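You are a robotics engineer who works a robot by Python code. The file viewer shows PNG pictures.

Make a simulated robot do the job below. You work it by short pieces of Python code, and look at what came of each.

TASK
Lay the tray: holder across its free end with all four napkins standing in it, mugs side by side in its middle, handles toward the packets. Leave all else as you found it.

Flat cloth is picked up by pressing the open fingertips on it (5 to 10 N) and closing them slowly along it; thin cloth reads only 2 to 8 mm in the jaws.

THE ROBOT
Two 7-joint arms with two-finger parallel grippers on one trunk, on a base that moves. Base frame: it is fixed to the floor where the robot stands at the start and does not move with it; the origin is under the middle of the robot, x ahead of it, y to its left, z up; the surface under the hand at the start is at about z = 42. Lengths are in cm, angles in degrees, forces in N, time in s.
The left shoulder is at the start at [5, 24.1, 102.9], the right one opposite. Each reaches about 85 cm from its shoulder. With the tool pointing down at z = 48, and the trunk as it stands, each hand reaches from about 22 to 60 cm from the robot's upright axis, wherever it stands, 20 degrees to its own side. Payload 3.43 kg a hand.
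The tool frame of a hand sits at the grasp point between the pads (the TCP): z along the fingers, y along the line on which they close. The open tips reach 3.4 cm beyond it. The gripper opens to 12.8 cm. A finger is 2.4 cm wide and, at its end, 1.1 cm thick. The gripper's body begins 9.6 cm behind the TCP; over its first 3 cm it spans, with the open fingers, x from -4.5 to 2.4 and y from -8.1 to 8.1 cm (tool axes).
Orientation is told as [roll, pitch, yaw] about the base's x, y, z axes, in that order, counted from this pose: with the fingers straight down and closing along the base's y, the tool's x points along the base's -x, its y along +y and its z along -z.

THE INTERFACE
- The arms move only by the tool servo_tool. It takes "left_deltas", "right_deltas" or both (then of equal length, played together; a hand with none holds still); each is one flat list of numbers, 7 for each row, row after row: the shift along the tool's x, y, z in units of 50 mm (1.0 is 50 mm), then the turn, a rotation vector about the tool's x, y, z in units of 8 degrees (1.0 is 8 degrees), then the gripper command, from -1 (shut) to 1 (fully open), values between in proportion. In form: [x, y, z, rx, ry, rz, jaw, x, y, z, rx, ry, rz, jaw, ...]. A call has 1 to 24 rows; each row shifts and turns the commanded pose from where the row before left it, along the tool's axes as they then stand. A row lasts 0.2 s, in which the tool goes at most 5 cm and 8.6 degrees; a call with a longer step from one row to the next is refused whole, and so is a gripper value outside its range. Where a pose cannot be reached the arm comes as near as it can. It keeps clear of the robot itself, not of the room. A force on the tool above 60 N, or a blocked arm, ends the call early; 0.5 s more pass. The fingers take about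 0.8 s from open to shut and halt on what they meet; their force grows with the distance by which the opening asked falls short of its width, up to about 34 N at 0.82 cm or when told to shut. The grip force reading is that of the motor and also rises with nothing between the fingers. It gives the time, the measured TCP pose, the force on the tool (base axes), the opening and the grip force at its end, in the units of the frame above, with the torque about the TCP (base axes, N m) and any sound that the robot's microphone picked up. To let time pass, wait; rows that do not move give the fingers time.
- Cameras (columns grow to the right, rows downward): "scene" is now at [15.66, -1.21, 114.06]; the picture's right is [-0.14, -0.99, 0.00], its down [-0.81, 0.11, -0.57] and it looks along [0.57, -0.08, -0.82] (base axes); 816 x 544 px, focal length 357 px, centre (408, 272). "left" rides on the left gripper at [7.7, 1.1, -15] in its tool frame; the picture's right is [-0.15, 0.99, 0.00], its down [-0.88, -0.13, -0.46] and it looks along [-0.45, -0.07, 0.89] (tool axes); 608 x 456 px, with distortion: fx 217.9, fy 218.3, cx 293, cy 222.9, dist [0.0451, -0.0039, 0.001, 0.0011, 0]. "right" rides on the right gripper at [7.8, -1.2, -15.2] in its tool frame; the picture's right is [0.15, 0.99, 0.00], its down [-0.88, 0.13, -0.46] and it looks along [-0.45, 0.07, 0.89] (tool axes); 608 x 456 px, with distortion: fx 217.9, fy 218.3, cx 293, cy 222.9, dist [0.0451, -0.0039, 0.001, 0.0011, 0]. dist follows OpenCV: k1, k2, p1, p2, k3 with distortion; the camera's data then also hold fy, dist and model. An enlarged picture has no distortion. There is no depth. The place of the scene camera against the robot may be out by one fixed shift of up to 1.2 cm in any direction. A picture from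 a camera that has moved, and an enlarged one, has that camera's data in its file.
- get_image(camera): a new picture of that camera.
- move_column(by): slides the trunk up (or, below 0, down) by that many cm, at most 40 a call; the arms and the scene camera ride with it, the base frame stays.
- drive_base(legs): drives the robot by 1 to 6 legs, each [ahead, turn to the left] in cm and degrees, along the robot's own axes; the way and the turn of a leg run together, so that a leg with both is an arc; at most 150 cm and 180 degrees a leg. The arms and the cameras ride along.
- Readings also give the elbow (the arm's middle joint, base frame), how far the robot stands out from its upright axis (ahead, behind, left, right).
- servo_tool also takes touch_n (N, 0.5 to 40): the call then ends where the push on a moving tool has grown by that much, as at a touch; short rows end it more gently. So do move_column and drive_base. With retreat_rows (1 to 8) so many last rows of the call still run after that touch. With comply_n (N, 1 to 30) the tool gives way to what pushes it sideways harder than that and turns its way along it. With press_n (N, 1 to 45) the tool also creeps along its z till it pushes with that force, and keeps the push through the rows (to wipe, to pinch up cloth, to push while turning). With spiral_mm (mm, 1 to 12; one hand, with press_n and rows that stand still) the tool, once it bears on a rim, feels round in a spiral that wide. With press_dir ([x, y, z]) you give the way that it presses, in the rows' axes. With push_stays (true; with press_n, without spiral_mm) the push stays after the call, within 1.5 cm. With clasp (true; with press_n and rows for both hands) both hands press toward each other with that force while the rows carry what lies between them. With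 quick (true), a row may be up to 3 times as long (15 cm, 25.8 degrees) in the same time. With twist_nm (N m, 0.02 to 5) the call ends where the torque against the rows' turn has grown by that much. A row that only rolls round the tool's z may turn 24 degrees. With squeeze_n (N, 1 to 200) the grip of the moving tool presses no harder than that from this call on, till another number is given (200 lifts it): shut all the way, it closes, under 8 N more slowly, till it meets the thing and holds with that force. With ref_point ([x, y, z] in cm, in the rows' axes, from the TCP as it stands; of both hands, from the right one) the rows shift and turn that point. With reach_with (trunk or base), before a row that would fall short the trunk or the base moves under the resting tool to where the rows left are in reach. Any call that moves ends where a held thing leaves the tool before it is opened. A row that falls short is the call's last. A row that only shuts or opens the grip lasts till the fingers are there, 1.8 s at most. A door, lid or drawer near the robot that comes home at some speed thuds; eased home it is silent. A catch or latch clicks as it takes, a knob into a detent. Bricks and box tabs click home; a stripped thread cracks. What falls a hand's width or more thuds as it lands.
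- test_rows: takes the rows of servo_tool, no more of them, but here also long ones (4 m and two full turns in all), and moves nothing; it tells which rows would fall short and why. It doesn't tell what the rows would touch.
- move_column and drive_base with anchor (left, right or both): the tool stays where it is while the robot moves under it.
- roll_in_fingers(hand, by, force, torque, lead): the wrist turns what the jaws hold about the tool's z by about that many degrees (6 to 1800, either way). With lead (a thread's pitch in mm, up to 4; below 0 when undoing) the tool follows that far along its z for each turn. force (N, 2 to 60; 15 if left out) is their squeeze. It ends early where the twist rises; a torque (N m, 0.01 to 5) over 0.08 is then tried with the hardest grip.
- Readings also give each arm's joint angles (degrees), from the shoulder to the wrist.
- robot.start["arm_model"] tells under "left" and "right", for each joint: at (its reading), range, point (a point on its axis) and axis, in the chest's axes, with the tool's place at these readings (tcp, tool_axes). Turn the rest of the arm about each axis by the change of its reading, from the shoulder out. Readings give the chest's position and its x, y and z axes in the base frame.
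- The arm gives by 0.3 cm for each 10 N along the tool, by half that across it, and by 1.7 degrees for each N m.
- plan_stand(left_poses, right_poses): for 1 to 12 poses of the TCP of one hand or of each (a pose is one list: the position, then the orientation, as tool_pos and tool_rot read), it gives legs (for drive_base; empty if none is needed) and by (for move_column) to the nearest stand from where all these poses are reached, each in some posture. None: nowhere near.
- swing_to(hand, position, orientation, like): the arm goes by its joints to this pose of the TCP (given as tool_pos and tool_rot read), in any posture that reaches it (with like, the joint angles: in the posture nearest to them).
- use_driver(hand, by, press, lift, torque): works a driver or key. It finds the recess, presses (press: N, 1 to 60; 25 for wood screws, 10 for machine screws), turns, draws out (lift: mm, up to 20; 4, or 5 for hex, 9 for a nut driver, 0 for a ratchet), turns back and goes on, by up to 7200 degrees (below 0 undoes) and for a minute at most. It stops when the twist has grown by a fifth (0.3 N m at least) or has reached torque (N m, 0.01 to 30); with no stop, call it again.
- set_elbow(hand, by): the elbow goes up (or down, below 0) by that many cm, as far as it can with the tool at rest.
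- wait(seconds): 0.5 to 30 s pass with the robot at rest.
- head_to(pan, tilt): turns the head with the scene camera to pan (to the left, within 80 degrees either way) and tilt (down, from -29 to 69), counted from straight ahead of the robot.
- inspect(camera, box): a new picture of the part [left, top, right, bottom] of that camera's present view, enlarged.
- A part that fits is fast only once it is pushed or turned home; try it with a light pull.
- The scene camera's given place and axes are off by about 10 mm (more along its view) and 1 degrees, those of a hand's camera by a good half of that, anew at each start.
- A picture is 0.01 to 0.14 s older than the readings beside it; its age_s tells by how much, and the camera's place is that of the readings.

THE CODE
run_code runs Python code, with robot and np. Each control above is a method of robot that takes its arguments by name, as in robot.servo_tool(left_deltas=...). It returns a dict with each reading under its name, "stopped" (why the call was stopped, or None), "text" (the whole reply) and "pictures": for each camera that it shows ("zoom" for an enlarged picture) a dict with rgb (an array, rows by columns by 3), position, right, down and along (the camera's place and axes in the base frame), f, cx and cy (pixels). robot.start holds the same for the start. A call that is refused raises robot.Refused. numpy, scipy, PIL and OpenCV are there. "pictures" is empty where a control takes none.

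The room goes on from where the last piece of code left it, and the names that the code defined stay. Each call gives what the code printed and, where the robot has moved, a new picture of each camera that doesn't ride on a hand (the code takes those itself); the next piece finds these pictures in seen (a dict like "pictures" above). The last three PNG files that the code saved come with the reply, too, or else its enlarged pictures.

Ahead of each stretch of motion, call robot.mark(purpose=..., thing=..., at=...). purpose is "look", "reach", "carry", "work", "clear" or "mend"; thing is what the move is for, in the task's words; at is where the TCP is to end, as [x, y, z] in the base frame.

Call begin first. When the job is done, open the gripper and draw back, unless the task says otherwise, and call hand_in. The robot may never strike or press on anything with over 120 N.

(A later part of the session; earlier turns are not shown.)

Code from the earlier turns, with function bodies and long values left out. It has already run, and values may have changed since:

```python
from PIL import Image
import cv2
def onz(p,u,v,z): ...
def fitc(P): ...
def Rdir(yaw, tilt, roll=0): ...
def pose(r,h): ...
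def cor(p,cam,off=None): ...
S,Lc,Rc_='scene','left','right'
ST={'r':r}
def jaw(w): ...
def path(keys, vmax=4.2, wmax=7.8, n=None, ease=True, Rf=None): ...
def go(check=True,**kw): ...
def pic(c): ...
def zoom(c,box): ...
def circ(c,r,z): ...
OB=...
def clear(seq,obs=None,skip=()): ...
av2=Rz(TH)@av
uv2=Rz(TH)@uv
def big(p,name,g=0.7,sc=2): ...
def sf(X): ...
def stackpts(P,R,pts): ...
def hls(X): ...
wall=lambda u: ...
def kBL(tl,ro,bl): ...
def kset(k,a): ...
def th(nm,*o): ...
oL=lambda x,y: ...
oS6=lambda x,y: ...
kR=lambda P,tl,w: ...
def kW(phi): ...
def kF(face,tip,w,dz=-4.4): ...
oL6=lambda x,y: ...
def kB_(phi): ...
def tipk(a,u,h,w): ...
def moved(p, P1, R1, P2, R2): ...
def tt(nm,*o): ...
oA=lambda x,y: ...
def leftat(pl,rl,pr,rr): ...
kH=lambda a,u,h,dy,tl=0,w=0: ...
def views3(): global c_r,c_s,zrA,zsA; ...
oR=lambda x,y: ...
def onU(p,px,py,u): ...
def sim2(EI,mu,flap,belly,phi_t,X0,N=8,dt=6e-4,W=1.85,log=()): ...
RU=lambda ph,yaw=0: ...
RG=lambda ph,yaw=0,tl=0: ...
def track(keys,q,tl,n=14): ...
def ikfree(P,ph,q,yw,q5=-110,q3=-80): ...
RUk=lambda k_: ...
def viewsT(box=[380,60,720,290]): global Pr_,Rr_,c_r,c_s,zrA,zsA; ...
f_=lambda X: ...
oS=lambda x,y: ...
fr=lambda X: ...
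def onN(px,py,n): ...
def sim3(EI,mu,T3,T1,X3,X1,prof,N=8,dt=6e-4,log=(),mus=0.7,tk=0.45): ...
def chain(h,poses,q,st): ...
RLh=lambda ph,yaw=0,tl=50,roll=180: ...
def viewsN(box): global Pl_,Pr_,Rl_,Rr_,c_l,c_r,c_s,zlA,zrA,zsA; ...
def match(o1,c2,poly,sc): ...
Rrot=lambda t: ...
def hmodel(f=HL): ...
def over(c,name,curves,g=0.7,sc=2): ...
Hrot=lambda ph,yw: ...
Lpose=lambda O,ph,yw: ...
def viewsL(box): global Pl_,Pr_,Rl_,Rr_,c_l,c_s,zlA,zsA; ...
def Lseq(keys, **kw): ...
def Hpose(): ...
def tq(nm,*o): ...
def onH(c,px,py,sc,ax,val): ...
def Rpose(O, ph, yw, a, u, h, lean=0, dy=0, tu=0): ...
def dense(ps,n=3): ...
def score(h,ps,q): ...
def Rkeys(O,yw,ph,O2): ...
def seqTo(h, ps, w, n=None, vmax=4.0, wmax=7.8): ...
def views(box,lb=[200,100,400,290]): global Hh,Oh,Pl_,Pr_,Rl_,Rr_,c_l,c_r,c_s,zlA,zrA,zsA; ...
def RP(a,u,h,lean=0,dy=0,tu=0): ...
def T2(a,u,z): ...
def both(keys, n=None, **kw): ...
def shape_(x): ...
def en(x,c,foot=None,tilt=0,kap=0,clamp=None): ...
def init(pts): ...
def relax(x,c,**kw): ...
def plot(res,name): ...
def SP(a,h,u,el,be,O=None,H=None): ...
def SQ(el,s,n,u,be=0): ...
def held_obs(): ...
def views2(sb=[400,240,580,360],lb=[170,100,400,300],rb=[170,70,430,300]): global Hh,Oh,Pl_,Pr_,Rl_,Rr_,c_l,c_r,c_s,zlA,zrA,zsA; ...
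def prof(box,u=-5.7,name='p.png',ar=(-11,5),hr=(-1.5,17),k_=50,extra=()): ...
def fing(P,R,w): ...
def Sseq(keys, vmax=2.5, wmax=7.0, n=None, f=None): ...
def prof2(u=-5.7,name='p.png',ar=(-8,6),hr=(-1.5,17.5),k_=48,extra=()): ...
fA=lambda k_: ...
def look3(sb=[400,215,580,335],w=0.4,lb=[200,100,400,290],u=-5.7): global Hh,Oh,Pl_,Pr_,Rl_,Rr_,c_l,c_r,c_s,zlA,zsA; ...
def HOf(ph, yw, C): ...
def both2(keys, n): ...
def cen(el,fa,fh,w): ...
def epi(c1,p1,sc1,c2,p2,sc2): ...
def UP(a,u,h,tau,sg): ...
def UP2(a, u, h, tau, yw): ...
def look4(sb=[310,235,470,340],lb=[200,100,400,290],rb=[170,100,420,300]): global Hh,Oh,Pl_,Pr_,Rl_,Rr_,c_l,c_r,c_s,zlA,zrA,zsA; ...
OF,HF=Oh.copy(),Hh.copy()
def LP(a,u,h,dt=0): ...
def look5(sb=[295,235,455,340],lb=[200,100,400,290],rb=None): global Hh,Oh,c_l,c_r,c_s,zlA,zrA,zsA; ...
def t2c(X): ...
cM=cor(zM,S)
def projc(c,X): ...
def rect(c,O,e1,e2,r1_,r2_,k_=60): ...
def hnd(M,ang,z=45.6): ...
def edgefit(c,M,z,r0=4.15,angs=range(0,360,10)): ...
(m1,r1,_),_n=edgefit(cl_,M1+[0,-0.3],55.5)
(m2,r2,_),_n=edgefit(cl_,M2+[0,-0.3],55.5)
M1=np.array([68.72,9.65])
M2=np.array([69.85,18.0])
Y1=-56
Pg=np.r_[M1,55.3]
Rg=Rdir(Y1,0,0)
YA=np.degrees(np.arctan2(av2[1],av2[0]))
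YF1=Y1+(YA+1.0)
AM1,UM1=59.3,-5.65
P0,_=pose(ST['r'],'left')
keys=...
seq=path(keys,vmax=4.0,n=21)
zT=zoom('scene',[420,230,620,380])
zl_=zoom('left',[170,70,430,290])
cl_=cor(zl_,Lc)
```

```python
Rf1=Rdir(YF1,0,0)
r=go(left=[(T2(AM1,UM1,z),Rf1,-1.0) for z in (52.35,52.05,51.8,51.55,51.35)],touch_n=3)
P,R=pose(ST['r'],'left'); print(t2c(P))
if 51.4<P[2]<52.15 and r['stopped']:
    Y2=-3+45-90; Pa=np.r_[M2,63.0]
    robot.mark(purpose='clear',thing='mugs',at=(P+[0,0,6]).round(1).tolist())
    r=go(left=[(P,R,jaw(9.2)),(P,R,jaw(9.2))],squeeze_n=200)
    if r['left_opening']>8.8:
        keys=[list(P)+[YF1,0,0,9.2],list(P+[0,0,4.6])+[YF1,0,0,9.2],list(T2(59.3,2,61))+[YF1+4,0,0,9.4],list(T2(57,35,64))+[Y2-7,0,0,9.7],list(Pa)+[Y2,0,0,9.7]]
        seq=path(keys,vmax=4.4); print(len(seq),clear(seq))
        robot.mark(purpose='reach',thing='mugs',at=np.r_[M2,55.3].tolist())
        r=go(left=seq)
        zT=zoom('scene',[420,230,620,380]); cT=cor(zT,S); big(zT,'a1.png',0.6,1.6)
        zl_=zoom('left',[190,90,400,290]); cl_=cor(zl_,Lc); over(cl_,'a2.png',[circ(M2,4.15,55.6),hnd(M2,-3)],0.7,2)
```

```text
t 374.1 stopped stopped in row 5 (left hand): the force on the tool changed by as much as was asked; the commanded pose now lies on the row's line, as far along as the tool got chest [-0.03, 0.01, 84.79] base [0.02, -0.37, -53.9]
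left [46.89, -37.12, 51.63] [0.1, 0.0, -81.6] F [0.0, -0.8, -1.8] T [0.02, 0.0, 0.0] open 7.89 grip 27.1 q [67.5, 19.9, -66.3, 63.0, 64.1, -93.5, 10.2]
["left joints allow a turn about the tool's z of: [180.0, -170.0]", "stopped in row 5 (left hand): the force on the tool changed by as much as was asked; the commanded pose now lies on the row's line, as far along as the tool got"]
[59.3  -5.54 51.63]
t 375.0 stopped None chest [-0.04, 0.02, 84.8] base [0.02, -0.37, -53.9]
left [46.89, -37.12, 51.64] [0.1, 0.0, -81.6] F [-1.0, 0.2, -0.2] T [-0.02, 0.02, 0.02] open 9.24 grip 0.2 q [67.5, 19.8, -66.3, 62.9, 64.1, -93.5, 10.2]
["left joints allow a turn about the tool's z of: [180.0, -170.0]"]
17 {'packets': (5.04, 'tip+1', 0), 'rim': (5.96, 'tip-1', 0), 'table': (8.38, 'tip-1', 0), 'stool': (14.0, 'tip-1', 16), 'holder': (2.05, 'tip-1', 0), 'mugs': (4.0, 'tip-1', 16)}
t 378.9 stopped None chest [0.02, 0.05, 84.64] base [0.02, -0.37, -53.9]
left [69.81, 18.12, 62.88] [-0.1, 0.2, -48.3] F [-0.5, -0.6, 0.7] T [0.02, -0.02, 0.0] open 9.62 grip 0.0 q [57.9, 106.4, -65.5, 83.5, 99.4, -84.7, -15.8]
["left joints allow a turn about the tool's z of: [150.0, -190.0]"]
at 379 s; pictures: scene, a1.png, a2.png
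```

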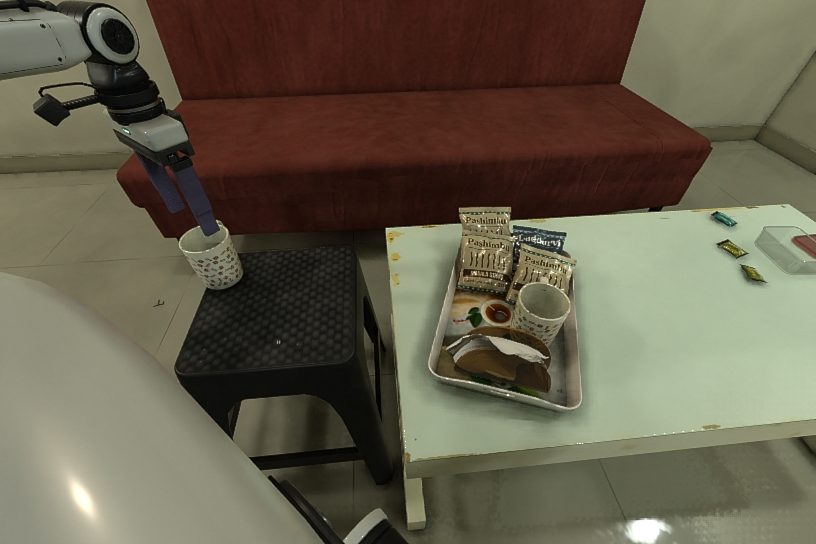

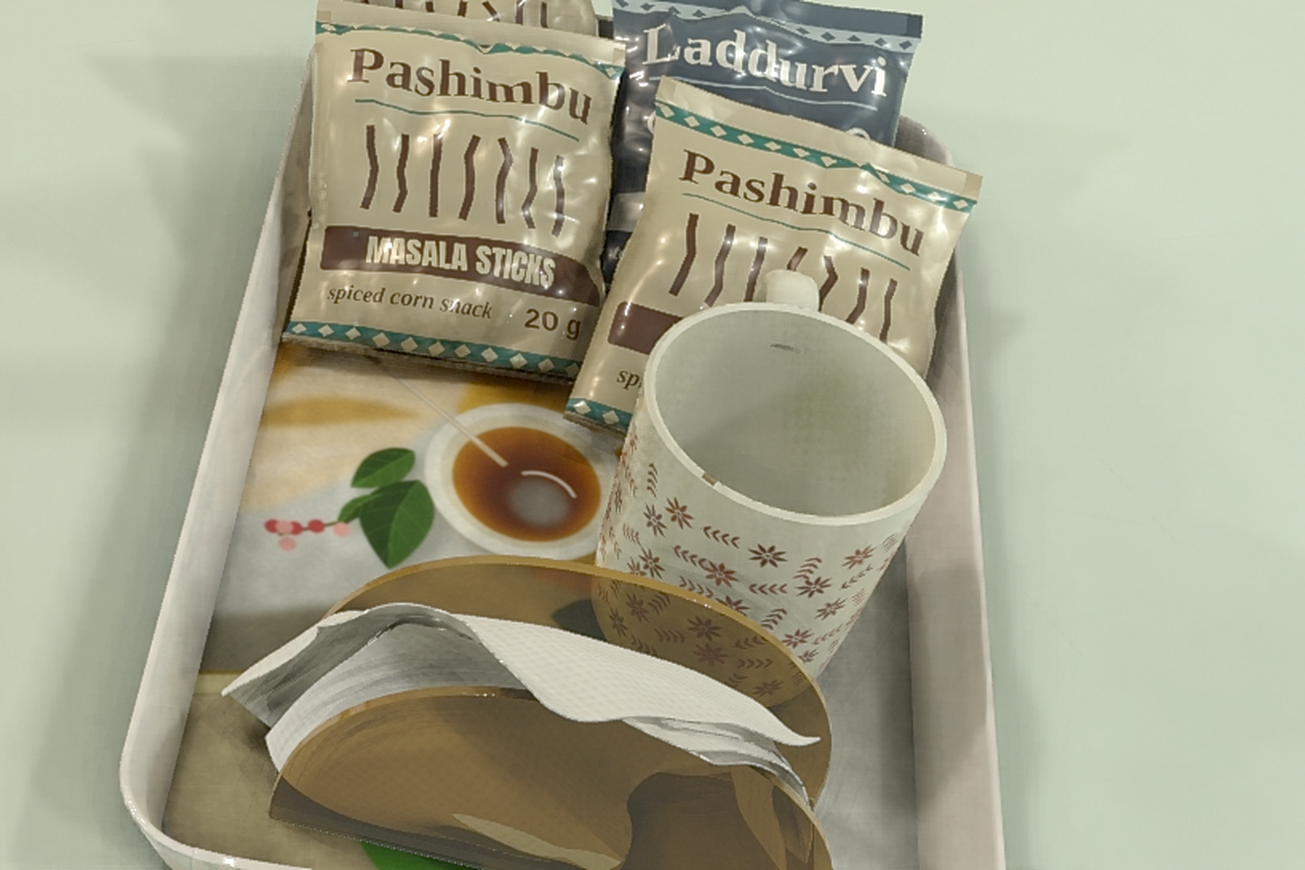

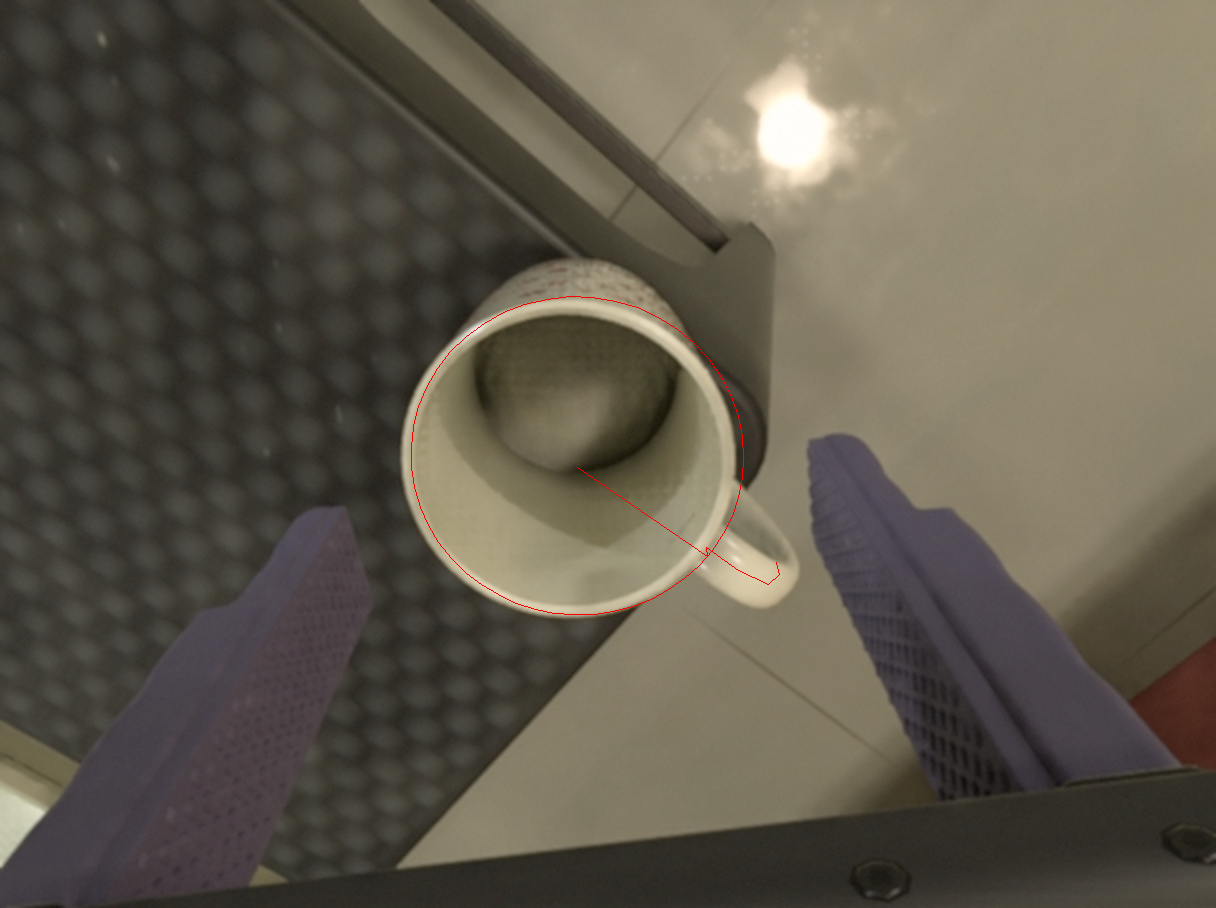

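```python
f2=edgefit(cl_,M2,55.6); f1=edgefit(cT,T2(AM1,UM1,0)[:2],52.05); print(f2,f1,t2c(np.r_[f1[0][0],0]))
M2g=0.75*f2[0][0]+0.25*M2; print(M2g)
Pg=np.r_[M2g,55.3]; Rg=Rdir(Y2,0,0)
seq=seqTo('left',[(np.r_[M2g,60.3],Rg),(Pg,Rg)],9.7,n=6)+[(Pg,Rg,-1.0)]
r=go(left=seq,squeeze_n=28)
zl_=zoom('left',[170,70,430,290]); cl_=cor(zl_,Lc)
over(cl_,'a1.png',[circ(M2g,4.15,55.6),hnd(M2g,-3)],0.7,2); print(edgefit(cl_,M2g,55.6))
```

```text
((array([69.69, 17.83]), np.float64(4.15), np.float64(0.01)), 35) ((array([ 46.98, -37.15]), np.float64(4.11), np.float64(0.02)), 29) [59.39 -5.52  0.  ]
[69.73   17.8725]
t 381.3 stopped None chest [0.02, 0.05, 84.63] base [0.02, -0.37, -53.9]
left [69.76, 17.53, 55.3] [0.3, -0.2, -47.8] F [-0.4, 0.3, -0.1] T [0.06, -0.01, 0.0] open 8.07 grip 26.8 q [54.4, 103.7, -75.3, 83.6, 100.3, -70.8, -14.6]
["left joints allow a turn about the tool's z of: [150.0, -180.0]"]
((array([69.7 , 17.77]), np.float64(4.18), np.float64(0.02)), 28)
at 381 s; pictures: scene, a1.png
```

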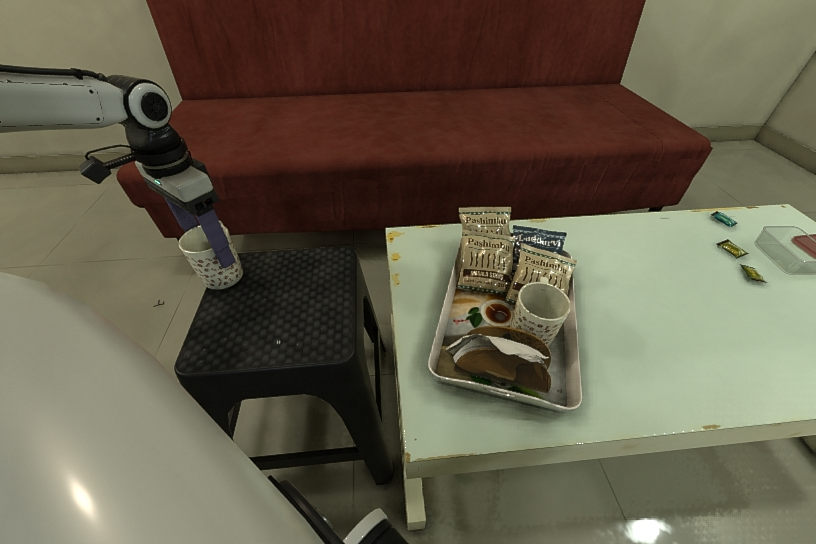

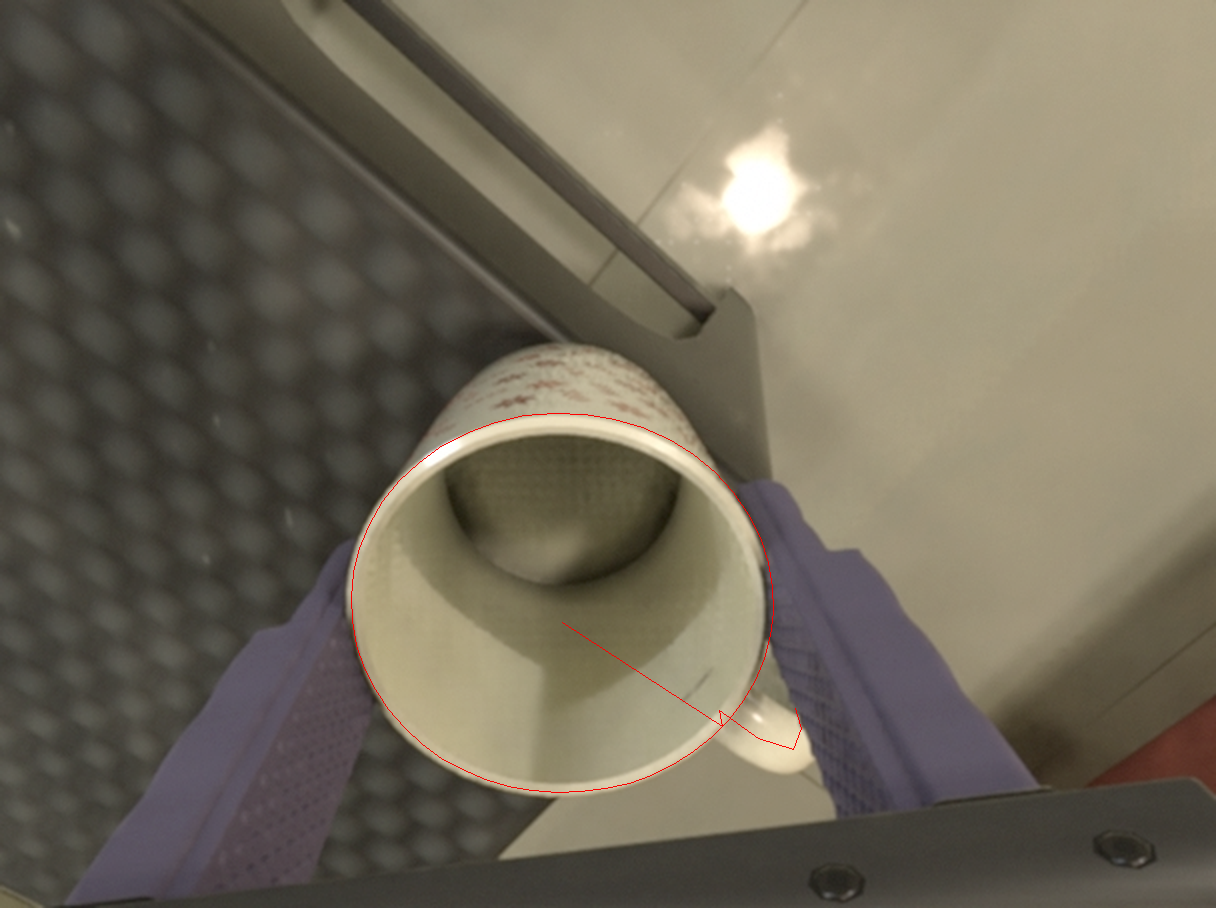

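```python
P0,Rg0=pose(ST['r'],'left'); off=Rg0.T@(np.r_[69.7,17.77,P0[2]]-P0); Y2m=-47.8; YF2=Y2m+(YA+3.3); Rf2=Rdir(YF2,0,0)
dO=-(Rf2@off); dO[2]=0; AM2,UM2=59.4,3.8; TP=lambda u,z:T2(AM2,u,z)+dO
keys=[list(P0)+[Y2m,0,0,0],list(P0-0.3*uv2+[0,0,2.3])+[Y2m,0,0,0],list(T2(56.3,45,60.6))+[Y2m-4,0,0,0],list(TP(16,60.8))+[YF2+2,0,0,0],list(TP(UM2+1.8,58.8))+[YF2,0,0,0],list(TP(UM2+0.25,55.5))+[YF2,0,0,0],list(TP(UM2+0.1,52.5))+[YF2,0,0,0]]
seq=path(keys,vmax=4.0,n=21)
tt=np.linspace(0,2*np.pi,60); OB['mug1']=np.array([T2(59.39+4.15*np.cos(t),-5.52+4.15*np.sin(t),z) for t in tt for z in np.linspace(42,52.05,12)])
print(clear([(P,R,jaw(9.2)) for P,R,j in seq]+[(TP(UM2,51.7),Rf2,jaw(9.2))],skip=('mugs',)))
robot.mark(purpose='carry',thing='mugs',at=TP(UM2,51.7).round(1).tolist())
r=go(left=seq)
print(t2c(pose(ST['r'],'left')[0]-dO))
zl_=zoom('left',[170,70,430,290]); cl_=cor(zl_,Lc); big(zl_,'a2.png',0.7,2)
zT=zoom('scene',[420,230,620,380]); cT=cor(zT,S); big(zT,'a1.png',0.6,1.6)
```

```text
{'packets': (5.59, 'tip+1', 21), 'rim': (3.74, 'tip+1', 21), 'table': (6.3, 'tip+1', 21), 'stool': (7.79, 'tip-1', 0), 'holder': (1.01, 'fing-1', 21), 'mug1': (0.96, 'fing-1', 21)}
t 386.0 stopped None chest [-0.01, -0.06, 84.98] base [0.02, -0.37, -53.9]
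left [51.1, -28.88, 52.78] [-0.2, -0.5, -70.8] F [0.1, -0.5, -2.8] T [-0.01, -0.01, 0.02] open 8.06 grip 27.1 q [66.2, 37.9, -68.2, 80.9, 70.6, -92.7, 21.9]
["left joints allow a turn about the tool's z of: [190.0, -160.0]"]
[59.32  3.95 52.78]
at 386 s; pictures: scene, a2.png, a1.png
```

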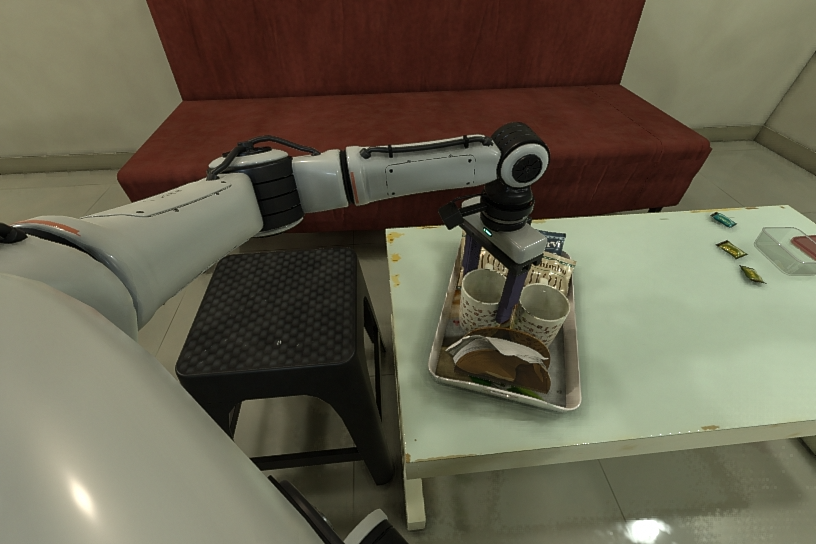

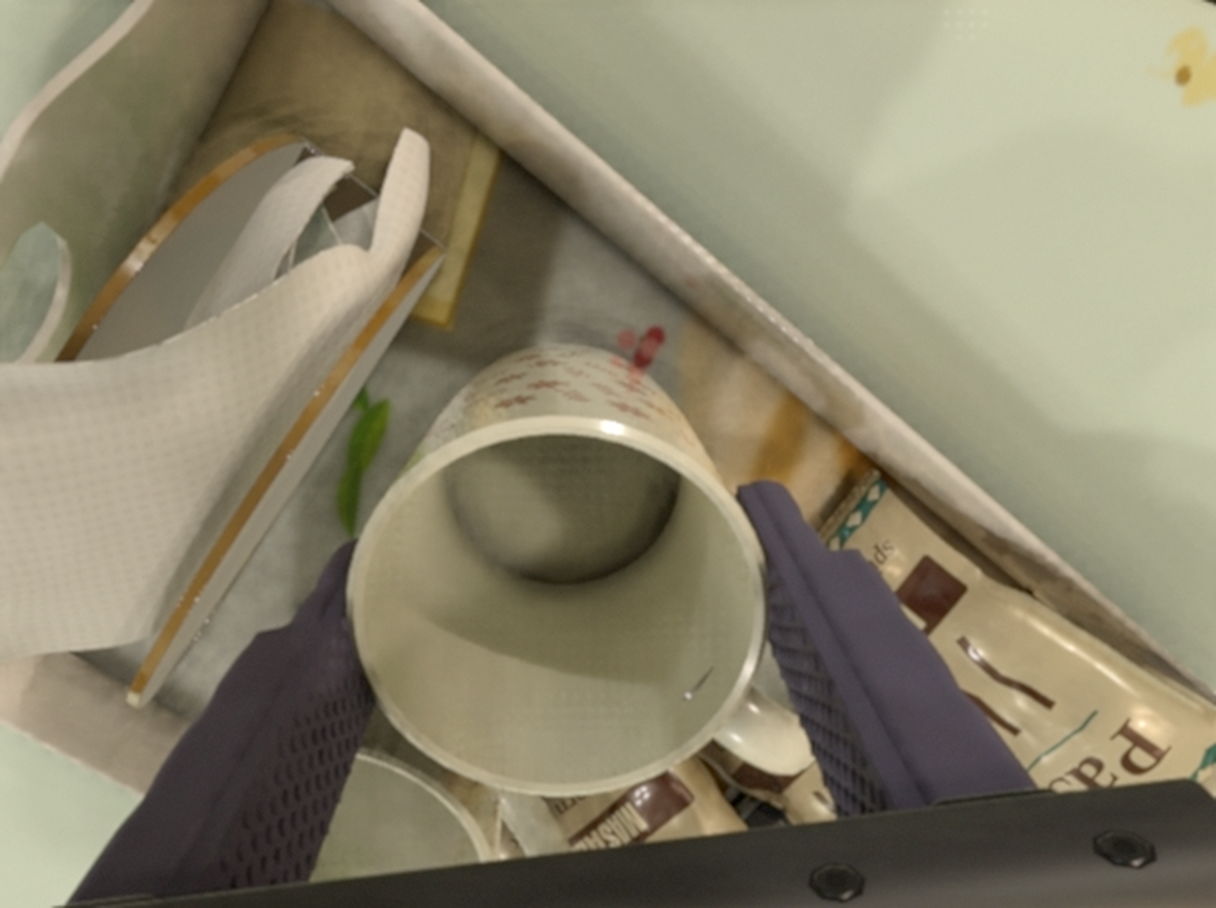

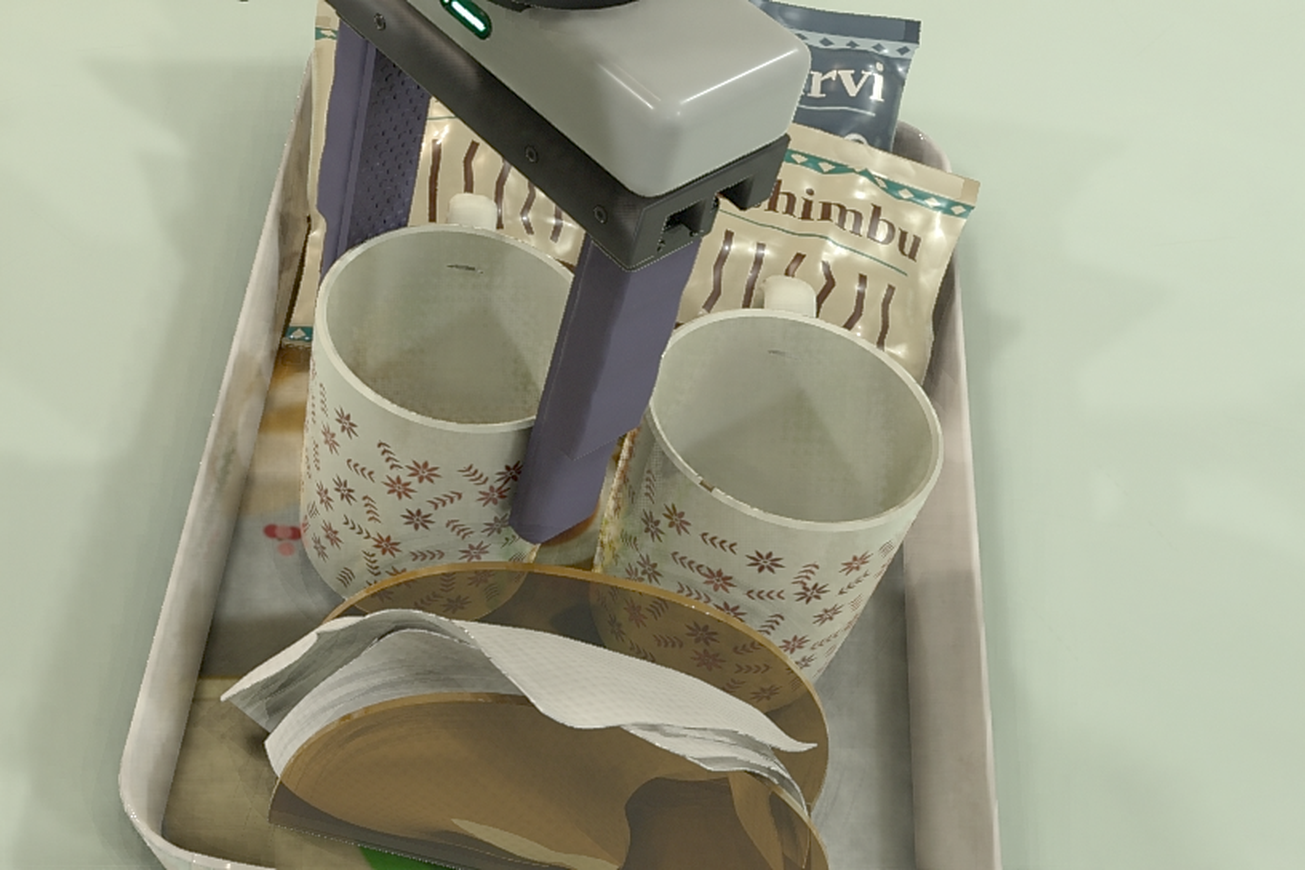

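```python
r=go(left=[(TP(UM2,z),Rf2,-1.0) for z in (52.35,52.0,51.75,51.5,51.3)],touch_n=3)
P,R=pose(ST['r'],'left'); print(t2c(P-dO))
if 51.35<P[2]<52.15 and r['stopped']:
    Pz=T2(53,22,70)
    robot.mark(purpose='clear',thing='mugs',at=Pz.round(1).tolist())
    r=go(left=[(P,R,jaw(9.2)),(P,R,jaw(9.2))],squeeze_n=200)
    if r['left_opening']>8.8:
        keys=[list(P)+[YF2,0,0,9.2],list(P+[0,0,5.0])+[YF2,0,0,9.2],list(T2(58.3,8,63))+[YF2-4,4,0,10],list(Pz)+[YF2-15,14,0,12]]
        seq=path(keys,vmax=4.2); print(len(seq),clear(seq,skip=('mugs',)))
        r=go(left=seq)
zT=zoom('scene',[410,195,630,425]); cT=cor(zT,S); big(zT,'a1.png',0.6,1.7)
zl_=zoom('left',[190,130,410,300]); cl_=cor(zl_,Lc); big(zl_,'a2.png',0.7,2)
zr_=zoom('right',[40,0,200,110]); cr_=cor(zr_,Rc_); big(zr_,'a3.png',0.7,2)
```

```text
t 387.6 stopped stopped in row 5 (left hand): the force on the tool changed by as much as was asked; the commanded pose now lies on the row's line, as far along as the tool got chest [-0.01, -0.06, 84.98] base [0.02, -0.37, -53.9]
left [51.06, -29.03, 51.74] [0.2, 0.2, -70.8] F [0.4, 0.5, -1.2] T [0.02, 0.01, -0.03] open 8.06 grip 27.5 q [65.7, 36.8, -68.8, 79.0, 69.9, -92.3, 21.3]
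["left joints allow a turn about the tool's z of: [190.0, -170.0]", "stopped in row 5 (left hand): the force on the tool changed by as much as was asked; the commanded pose now lies on the row's line, as far along as the tool got"]
[59.35  3.8  51.74]
t 388.5 stopped None chest [-0.02, -0.05, 84.98] base [0.02, -0.37, -53.9]
left [51.06, -29.04, 51.75] [0.2, 0.2, -70.8] F [0.5, 0.5, -0.6] T [-0.01, 0.03, 0.01] open 9.15 grip 0.2 q [65.7, 36.8, -68.8, 79.0, 69.9, -92.3, 21.2]
["left joints allow a turn about the tool's z of: [190.0, -170.0]"]
9 {'packets': (7.11, 'tip+1', 0), 'rim': (5.51, 'tip+1', 0), 'table': (8.33, 'tip+1', 0), 'stool': (19.78, 'tip+1', 0), 'holder': (1.47, 'tip-1', 0), 'mug1': (1.06, 'tip-1', 0)}
t 391.2 stopped None chest [-0.02, -0.05, 84.98] base [0.02, -0.37, -53.9]
left [53.82, -9.61, 69.85] [-0.3, -13.9, -86.1] F [-0.5, 0.0, -0.2] T [-0.01, 0.05, 0.0] open 12.27 grip 0.0 q [65.0, 84.6, -48.3, 117.4, 96.1, -92.1, 0.5]
["left joints allow a turn about the tool's z of: [170.0, -170.0]"]
at 391 s; pictures: scene, a1.png, a2.png, a3.png
```

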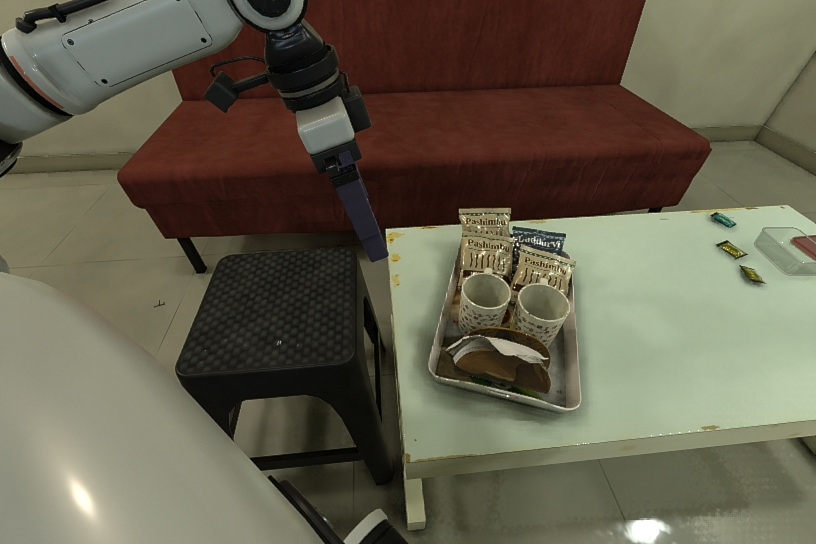

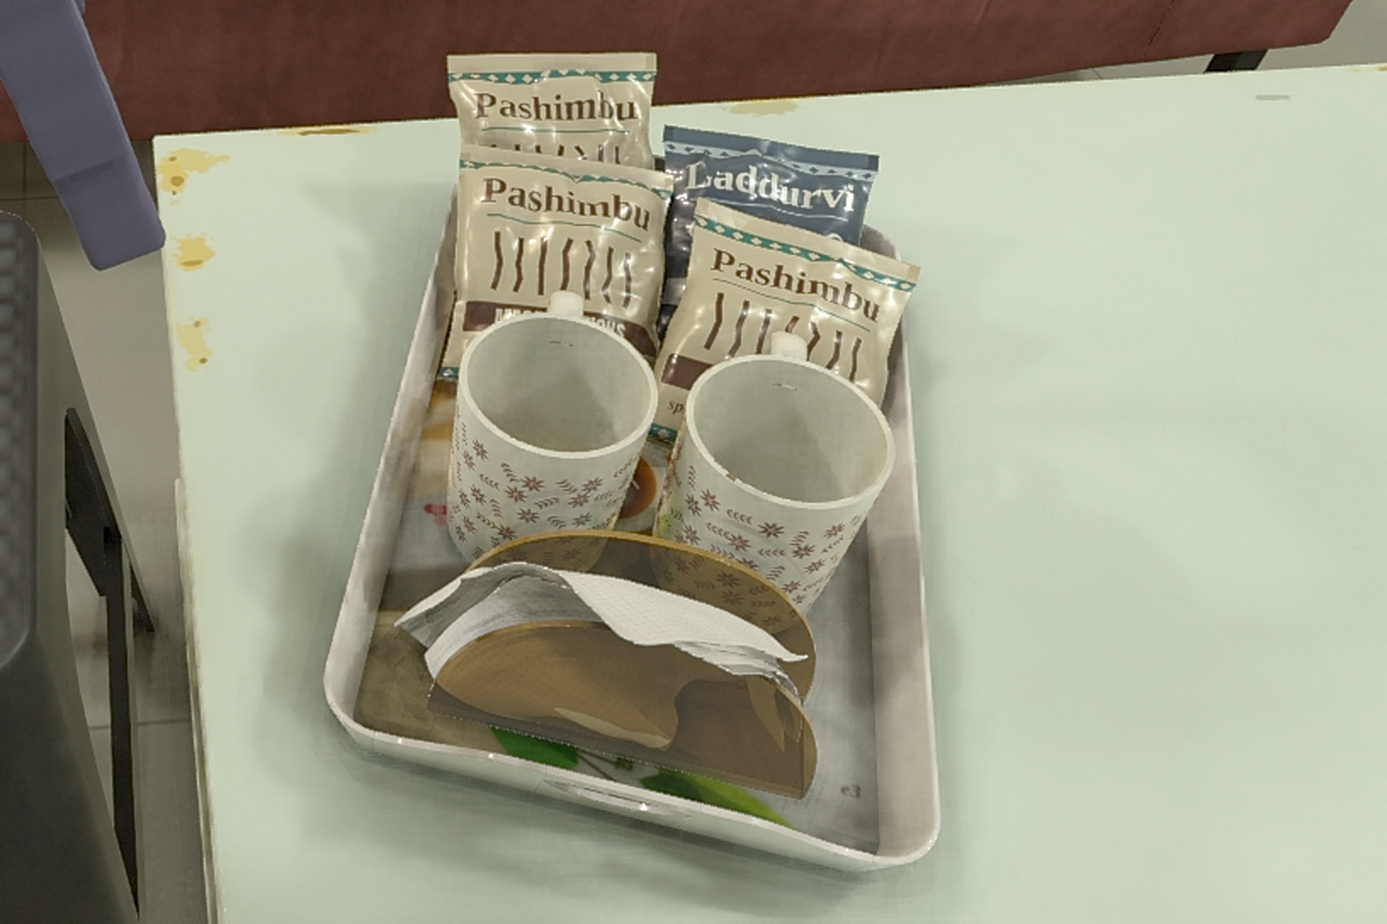

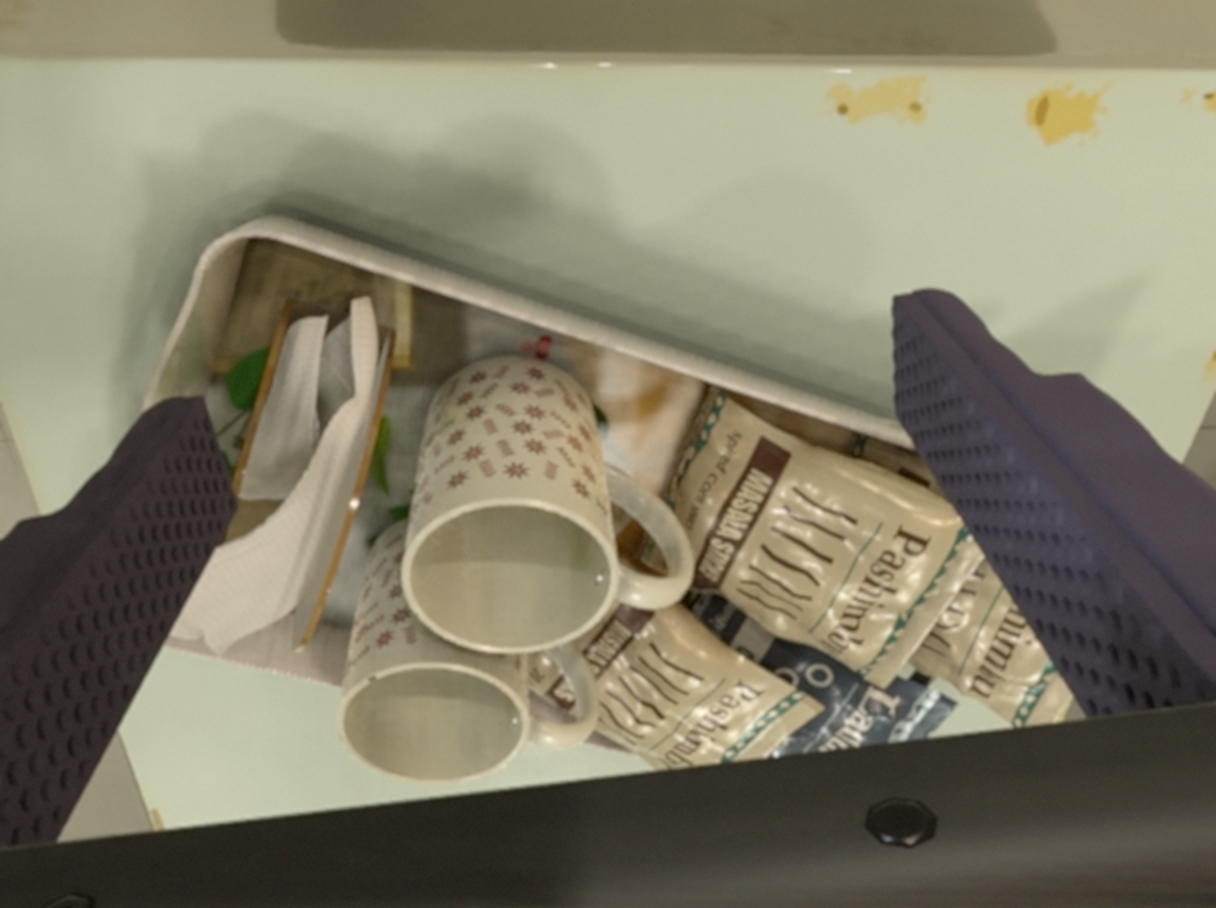

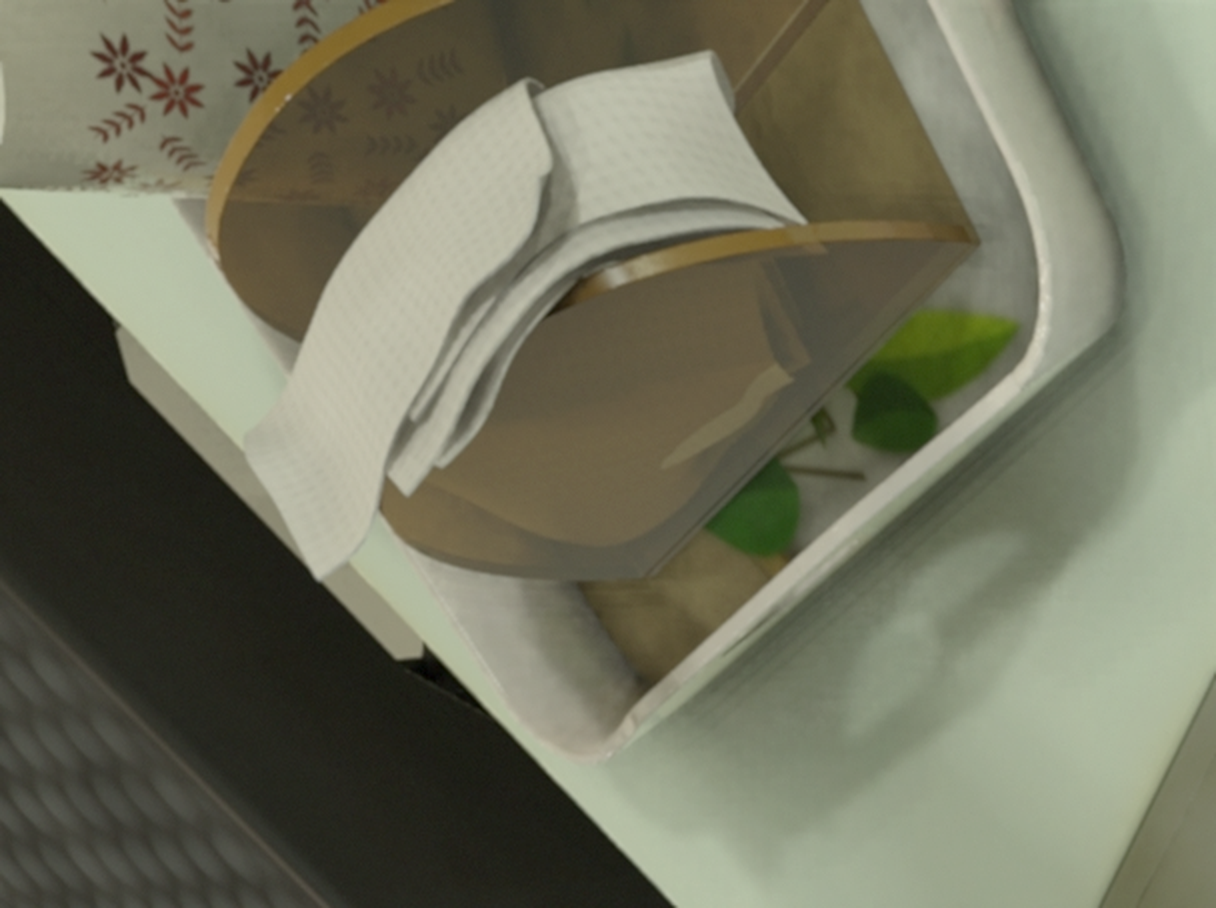

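```python
for u_,hp in ((-5.5,(790,341)),(3.8,(567,299))):
    f=edgefit(cT,T2(59.4,u_,0)[:2],52.05); c_=t2c(np.r_[f[0][0],0]); hh=t2c(onz(cT,hp[0]/1.7,hp[1]/1.7,51.1)); print(c_[:2],f[0][1:],'handle angle to tray axis',np.degrees(np.arctan2(hh[1]-c_[1],hh[0]-c_[0])).round(1))
Oh,Hh=OF,HF
print('far top corner',epi(cT,(637,643),1.7,cr_,(320,580),2),'near top corners',epi(cT,(700,657),1.7,cr_,(440,466),2),epi(cT,(678,643),1.7,cr_,(408,494),2))
print('far left corner',epi(cT,(394,625),1.7,cl_,(358,297),2))
p0_=cor(robot.start['pictures']['scene'],S); pN=cor(pic('scene'),S)
ims=[]
for c in (p0_,pN):
    ims.append(rect(c,[0,0,42.0],np.array([0,-1.,0]),np.array([1.,0,0]),(-25,105),(20,95),6).convert('RGB'))
def rect0(c):
    A,B=np.meshgrid(np.arange(-25,105,1/8),np.arange(95,25,-1/8)); V=np.stack([B,-A,np.full_like(A,42.0)],-1)-np.array(c['position']); zz=V@c['along']
    return cv2.remap((255*(c['rgb']/255)**0.7).astype(np.uint8),(c['cx']+c['f']*(V@c['right'])/zz-0.5).astype(np.float32),(c['cy']+c['f']*(V@c['down'])/zz-0.5).astype(np.float32),cv2.INTER_CUBIC)
Image.fromarray(np.vstack([rect0(p0_),rect0(pN)])).save('a1.png')
```

```text
[59.38 -5.52] (np.float64(4.1), np.float64(0.02)) handle angle to tray axis -2.5
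[59.45  3.87] (np.float64(4.12), np.float64(0.03)) handle angle to tray axis 0.9
far top corner (array([-4.72,  0.84, 12.09]), [0.08, 0.08]) near top corners (array([-3.73, -1.58, 10.3 ]), [0.11, 0.11]) (array([-3.75, -0.73, 10.7 ]), [0.21, 0.21])
far left corner (array([0.48, 9.46, 1.86]), [0.01, 0.01])
at 391 s; pictures: a1.png
```

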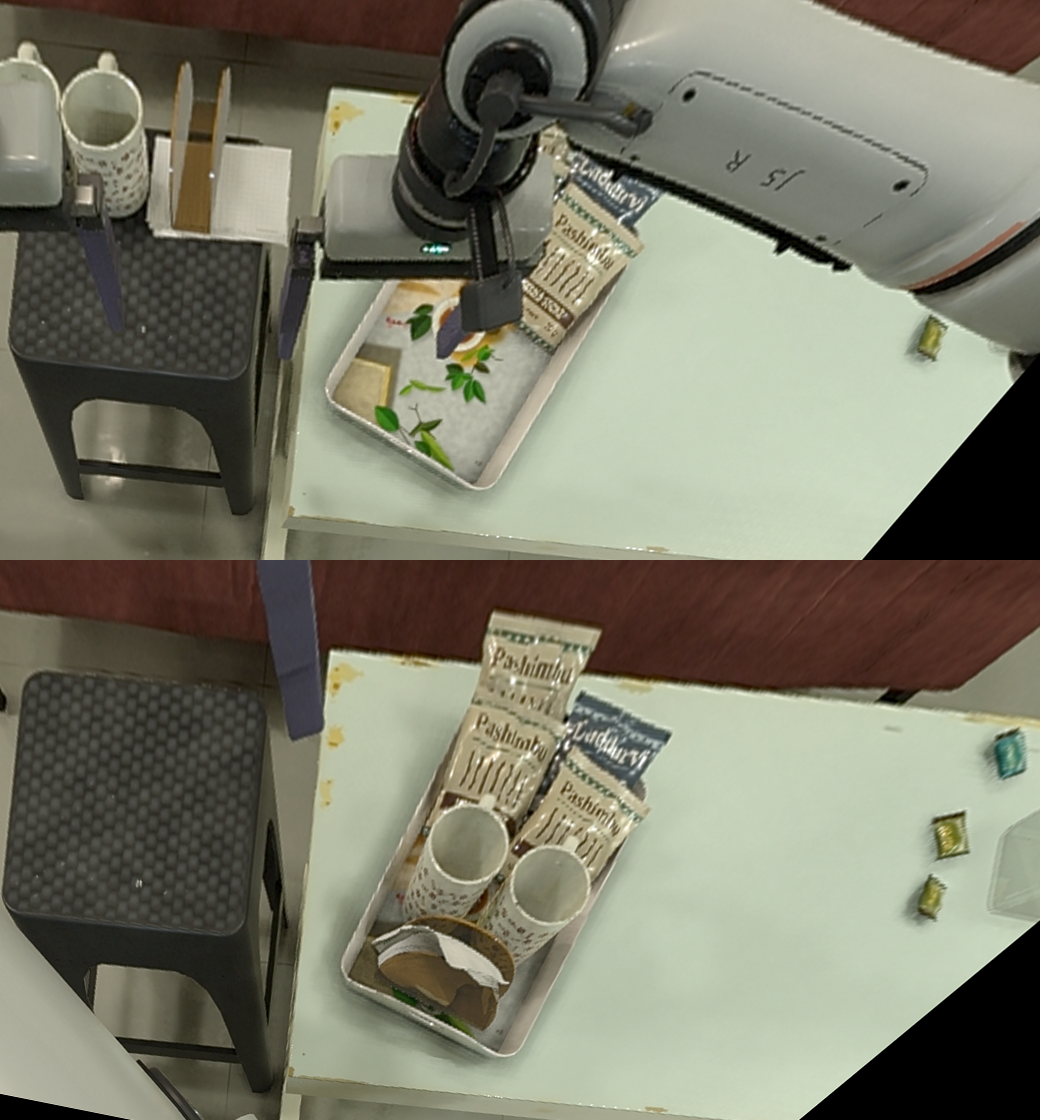

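```python
from PIL import Image
r = robot.get_image(camera="scene")
im = r["pictures"]["scene"]["rgb"]
Image.fromarray(np.asarray(im).astype(np.uint8)).resize((1632,1088)).save("final_scene.png")
print(r["text"][:1200])
```

```text
taken
at 391 s; pictures: final_scene.png
```

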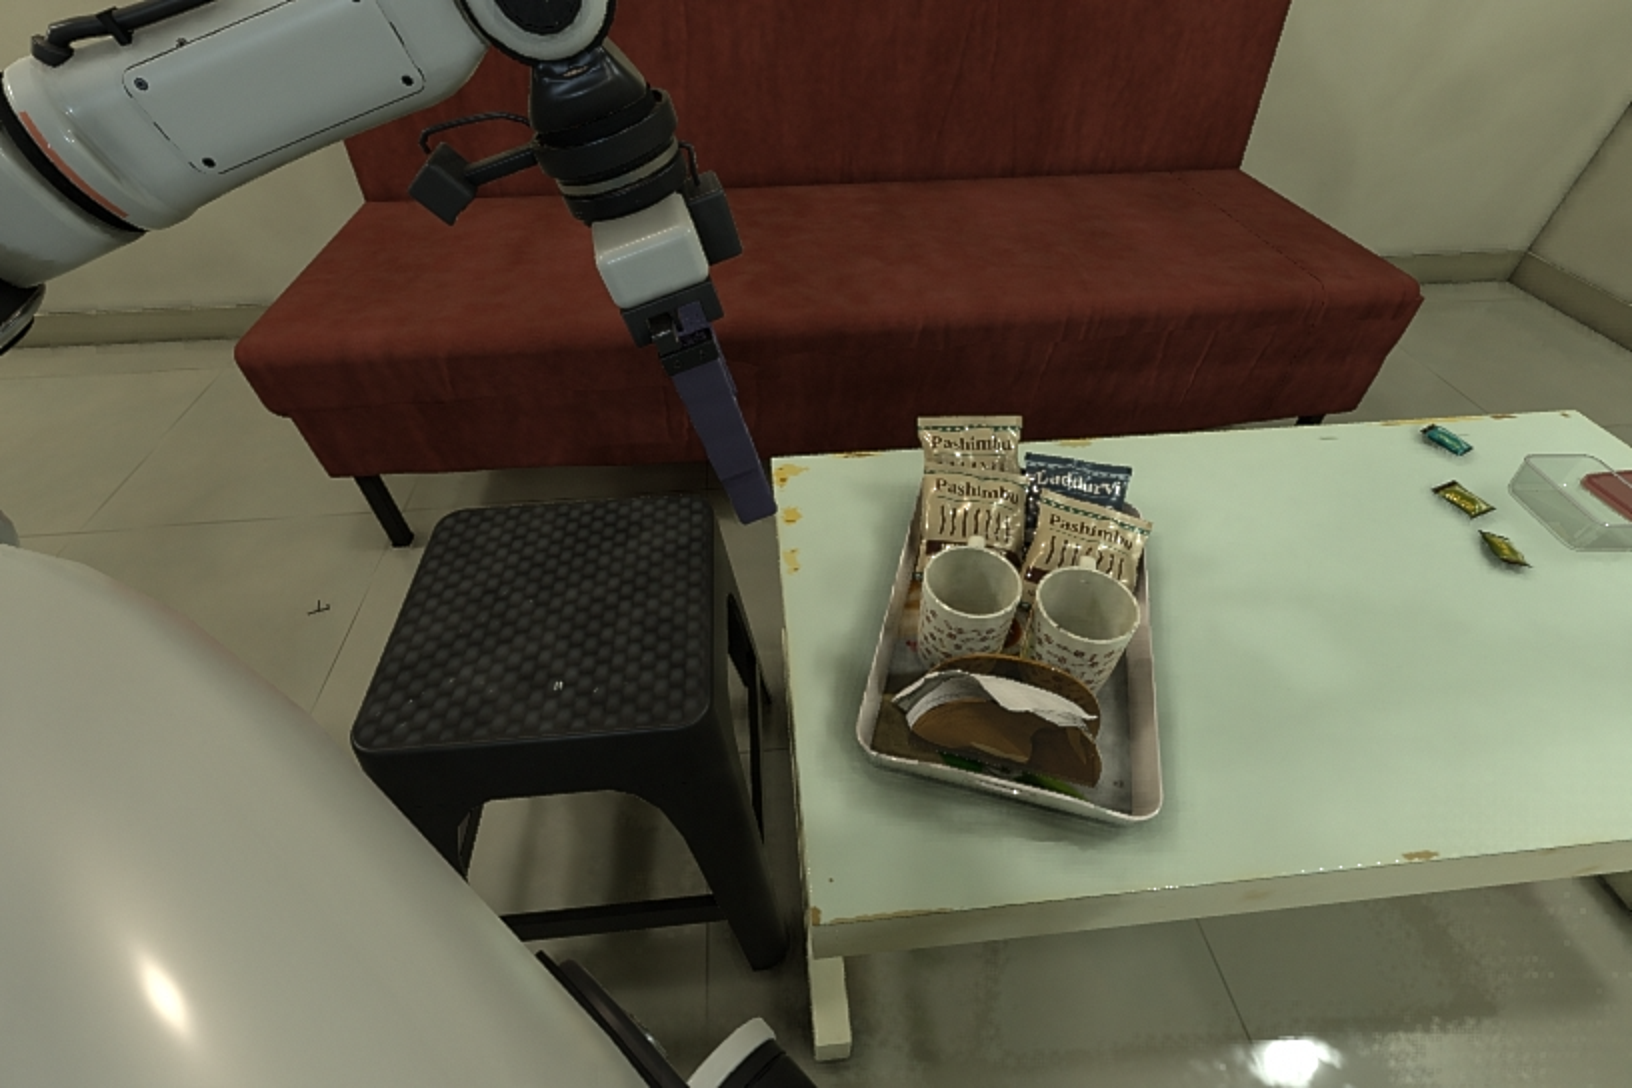

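Request:
hand_in()

```text
Handed in.
```

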